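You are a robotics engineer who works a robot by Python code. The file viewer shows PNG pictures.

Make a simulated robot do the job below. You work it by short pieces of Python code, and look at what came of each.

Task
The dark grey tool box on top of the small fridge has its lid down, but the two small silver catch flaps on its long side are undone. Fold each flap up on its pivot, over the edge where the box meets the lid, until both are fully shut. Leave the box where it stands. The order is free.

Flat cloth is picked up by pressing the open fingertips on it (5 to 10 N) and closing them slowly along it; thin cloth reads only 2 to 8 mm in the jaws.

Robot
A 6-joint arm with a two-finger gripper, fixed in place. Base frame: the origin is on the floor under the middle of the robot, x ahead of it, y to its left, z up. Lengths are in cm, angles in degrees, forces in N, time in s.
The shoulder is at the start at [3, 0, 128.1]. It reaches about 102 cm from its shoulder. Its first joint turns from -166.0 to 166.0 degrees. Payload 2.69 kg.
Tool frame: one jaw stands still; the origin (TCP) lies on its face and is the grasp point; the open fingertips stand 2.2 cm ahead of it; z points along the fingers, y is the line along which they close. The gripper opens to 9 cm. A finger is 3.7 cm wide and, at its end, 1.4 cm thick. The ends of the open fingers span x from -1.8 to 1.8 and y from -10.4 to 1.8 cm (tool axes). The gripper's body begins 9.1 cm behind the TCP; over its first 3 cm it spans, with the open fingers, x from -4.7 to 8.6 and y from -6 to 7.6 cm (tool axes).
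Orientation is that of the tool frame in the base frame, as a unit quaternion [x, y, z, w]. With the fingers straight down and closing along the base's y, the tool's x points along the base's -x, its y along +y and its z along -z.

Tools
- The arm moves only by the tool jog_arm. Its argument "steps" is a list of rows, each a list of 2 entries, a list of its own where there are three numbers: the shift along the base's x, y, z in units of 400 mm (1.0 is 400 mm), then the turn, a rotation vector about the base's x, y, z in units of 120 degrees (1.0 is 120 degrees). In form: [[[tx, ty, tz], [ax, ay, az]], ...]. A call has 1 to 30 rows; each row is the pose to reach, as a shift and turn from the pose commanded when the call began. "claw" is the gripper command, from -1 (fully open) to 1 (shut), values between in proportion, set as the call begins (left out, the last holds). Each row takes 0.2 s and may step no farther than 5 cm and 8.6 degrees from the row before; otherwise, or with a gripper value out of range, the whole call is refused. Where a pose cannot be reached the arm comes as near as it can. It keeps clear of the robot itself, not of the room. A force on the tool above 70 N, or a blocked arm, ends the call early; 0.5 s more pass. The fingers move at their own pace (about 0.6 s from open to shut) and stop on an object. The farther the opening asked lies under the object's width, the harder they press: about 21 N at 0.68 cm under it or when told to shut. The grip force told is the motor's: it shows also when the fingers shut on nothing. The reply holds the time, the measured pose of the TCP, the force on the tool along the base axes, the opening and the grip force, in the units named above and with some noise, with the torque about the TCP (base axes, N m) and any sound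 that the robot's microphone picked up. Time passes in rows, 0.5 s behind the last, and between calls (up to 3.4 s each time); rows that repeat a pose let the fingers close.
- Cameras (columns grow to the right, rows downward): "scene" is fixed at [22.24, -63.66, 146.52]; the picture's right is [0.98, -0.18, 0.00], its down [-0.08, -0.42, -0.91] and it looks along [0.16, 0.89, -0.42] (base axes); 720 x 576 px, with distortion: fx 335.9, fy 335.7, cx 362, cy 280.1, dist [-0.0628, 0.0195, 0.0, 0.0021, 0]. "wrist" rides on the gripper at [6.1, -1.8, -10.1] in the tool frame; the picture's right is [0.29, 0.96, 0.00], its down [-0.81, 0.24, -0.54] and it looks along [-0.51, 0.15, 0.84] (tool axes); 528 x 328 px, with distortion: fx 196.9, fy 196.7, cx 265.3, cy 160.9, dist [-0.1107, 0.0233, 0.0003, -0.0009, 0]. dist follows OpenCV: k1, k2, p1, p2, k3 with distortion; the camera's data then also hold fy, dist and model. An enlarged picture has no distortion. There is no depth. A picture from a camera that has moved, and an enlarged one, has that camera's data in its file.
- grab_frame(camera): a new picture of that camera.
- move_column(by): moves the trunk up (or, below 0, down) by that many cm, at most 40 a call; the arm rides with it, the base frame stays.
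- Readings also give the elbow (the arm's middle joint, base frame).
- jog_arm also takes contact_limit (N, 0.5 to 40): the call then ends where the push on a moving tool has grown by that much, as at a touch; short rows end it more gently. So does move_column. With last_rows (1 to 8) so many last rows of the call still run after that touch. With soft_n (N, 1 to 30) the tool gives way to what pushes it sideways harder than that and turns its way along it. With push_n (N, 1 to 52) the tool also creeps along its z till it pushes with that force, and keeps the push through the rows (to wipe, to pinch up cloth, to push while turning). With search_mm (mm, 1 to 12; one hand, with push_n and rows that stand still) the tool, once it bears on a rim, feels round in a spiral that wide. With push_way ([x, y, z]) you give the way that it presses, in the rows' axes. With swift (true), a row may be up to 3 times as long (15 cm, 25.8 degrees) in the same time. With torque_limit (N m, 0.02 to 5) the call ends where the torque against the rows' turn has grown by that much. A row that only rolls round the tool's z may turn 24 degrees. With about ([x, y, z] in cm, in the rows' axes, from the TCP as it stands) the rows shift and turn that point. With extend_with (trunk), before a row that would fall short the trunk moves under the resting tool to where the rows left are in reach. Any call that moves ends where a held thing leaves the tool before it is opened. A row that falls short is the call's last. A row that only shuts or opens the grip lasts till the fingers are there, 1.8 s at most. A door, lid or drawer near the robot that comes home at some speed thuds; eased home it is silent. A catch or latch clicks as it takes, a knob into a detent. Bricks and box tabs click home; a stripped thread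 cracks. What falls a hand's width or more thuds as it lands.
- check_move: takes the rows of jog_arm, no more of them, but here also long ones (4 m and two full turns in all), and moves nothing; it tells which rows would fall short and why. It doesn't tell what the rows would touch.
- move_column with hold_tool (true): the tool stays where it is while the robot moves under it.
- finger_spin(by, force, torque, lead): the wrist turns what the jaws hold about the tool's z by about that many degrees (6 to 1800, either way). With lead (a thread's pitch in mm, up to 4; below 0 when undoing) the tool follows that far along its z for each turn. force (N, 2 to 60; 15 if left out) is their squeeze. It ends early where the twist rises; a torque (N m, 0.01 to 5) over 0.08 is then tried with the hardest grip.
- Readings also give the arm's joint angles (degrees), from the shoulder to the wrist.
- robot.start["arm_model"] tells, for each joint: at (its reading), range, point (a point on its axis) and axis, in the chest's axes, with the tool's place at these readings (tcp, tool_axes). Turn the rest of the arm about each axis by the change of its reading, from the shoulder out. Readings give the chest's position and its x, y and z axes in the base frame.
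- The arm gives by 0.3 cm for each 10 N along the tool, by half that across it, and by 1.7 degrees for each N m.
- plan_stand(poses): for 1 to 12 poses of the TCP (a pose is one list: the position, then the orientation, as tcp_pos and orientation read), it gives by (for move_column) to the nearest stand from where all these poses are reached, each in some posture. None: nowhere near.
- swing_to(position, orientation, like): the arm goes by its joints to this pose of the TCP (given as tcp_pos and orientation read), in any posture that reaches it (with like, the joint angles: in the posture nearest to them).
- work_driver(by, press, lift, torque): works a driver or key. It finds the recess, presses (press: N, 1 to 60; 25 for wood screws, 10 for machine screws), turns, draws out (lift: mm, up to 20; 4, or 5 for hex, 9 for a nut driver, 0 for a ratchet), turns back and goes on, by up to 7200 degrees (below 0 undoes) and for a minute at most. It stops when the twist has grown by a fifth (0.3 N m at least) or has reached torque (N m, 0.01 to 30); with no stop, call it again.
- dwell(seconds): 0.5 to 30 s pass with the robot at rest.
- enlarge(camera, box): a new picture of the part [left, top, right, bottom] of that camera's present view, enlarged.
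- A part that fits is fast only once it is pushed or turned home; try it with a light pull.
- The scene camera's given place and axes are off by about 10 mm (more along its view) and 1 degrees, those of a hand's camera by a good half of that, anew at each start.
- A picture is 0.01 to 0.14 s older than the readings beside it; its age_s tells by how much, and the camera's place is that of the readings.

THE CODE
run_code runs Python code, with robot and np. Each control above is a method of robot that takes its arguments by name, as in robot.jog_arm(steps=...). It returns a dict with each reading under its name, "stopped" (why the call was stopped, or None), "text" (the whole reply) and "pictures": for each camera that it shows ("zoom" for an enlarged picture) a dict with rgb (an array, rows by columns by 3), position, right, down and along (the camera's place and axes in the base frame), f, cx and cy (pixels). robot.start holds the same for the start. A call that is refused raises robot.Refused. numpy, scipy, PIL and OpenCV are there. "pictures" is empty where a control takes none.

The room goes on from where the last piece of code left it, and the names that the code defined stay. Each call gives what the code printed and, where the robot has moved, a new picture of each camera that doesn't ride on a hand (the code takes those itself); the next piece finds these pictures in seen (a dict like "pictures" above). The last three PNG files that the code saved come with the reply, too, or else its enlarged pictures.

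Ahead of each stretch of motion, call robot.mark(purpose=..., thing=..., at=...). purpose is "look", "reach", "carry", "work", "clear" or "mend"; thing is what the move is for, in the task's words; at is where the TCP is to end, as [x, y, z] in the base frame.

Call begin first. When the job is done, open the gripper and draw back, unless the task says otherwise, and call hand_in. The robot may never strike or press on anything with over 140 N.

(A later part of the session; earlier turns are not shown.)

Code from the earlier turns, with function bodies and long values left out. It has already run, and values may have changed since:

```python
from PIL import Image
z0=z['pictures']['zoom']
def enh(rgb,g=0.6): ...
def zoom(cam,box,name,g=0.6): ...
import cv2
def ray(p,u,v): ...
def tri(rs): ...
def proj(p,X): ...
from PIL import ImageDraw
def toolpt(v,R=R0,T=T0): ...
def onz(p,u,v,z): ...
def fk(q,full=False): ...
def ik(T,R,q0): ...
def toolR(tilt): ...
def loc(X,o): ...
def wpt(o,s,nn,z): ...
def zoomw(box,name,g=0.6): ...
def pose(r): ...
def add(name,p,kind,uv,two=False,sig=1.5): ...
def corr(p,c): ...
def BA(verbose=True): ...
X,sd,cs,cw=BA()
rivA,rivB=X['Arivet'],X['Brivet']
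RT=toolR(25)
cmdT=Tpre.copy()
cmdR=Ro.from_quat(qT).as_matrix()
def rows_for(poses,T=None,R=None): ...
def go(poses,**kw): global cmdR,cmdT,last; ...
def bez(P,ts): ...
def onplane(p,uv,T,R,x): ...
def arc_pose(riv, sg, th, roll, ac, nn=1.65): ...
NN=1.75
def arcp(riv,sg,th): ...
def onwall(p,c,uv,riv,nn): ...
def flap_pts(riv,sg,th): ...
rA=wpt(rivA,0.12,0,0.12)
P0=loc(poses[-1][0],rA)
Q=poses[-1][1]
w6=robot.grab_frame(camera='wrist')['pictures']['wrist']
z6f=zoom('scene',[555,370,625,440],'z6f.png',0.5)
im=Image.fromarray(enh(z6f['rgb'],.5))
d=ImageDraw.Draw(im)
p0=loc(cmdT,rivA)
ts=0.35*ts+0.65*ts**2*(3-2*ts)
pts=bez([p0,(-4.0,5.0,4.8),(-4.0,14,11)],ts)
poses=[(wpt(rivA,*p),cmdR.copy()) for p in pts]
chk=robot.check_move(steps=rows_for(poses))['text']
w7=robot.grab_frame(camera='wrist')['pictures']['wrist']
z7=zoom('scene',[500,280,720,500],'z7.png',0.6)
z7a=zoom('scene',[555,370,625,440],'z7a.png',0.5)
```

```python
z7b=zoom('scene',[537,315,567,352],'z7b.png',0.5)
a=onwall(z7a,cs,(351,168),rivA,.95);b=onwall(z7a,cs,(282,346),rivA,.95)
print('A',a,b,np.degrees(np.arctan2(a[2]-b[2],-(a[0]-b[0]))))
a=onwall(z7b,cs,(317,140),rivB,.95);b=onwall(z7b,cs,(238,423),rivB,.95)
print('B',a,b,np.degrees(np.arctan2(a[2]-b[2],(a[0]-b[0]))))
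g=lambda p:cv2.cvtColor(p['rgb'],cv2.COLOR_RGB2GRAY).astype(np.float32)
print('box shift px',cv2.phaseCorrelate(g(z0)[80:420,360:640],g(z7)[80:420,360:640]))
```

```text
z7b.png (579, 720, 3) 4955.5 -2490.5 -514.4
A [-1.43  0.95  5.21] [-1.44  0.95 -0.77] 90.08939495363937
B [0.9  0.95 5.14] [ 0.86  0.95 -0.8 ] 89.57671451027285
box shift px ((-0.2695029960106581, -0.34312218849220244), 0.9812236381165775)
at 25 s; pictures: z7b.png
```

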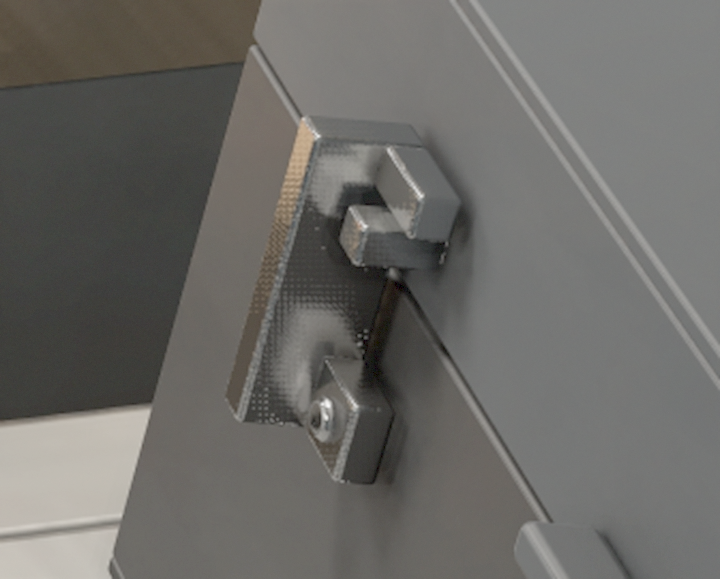

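Request:
hand_in()

```text
Handed in.
```

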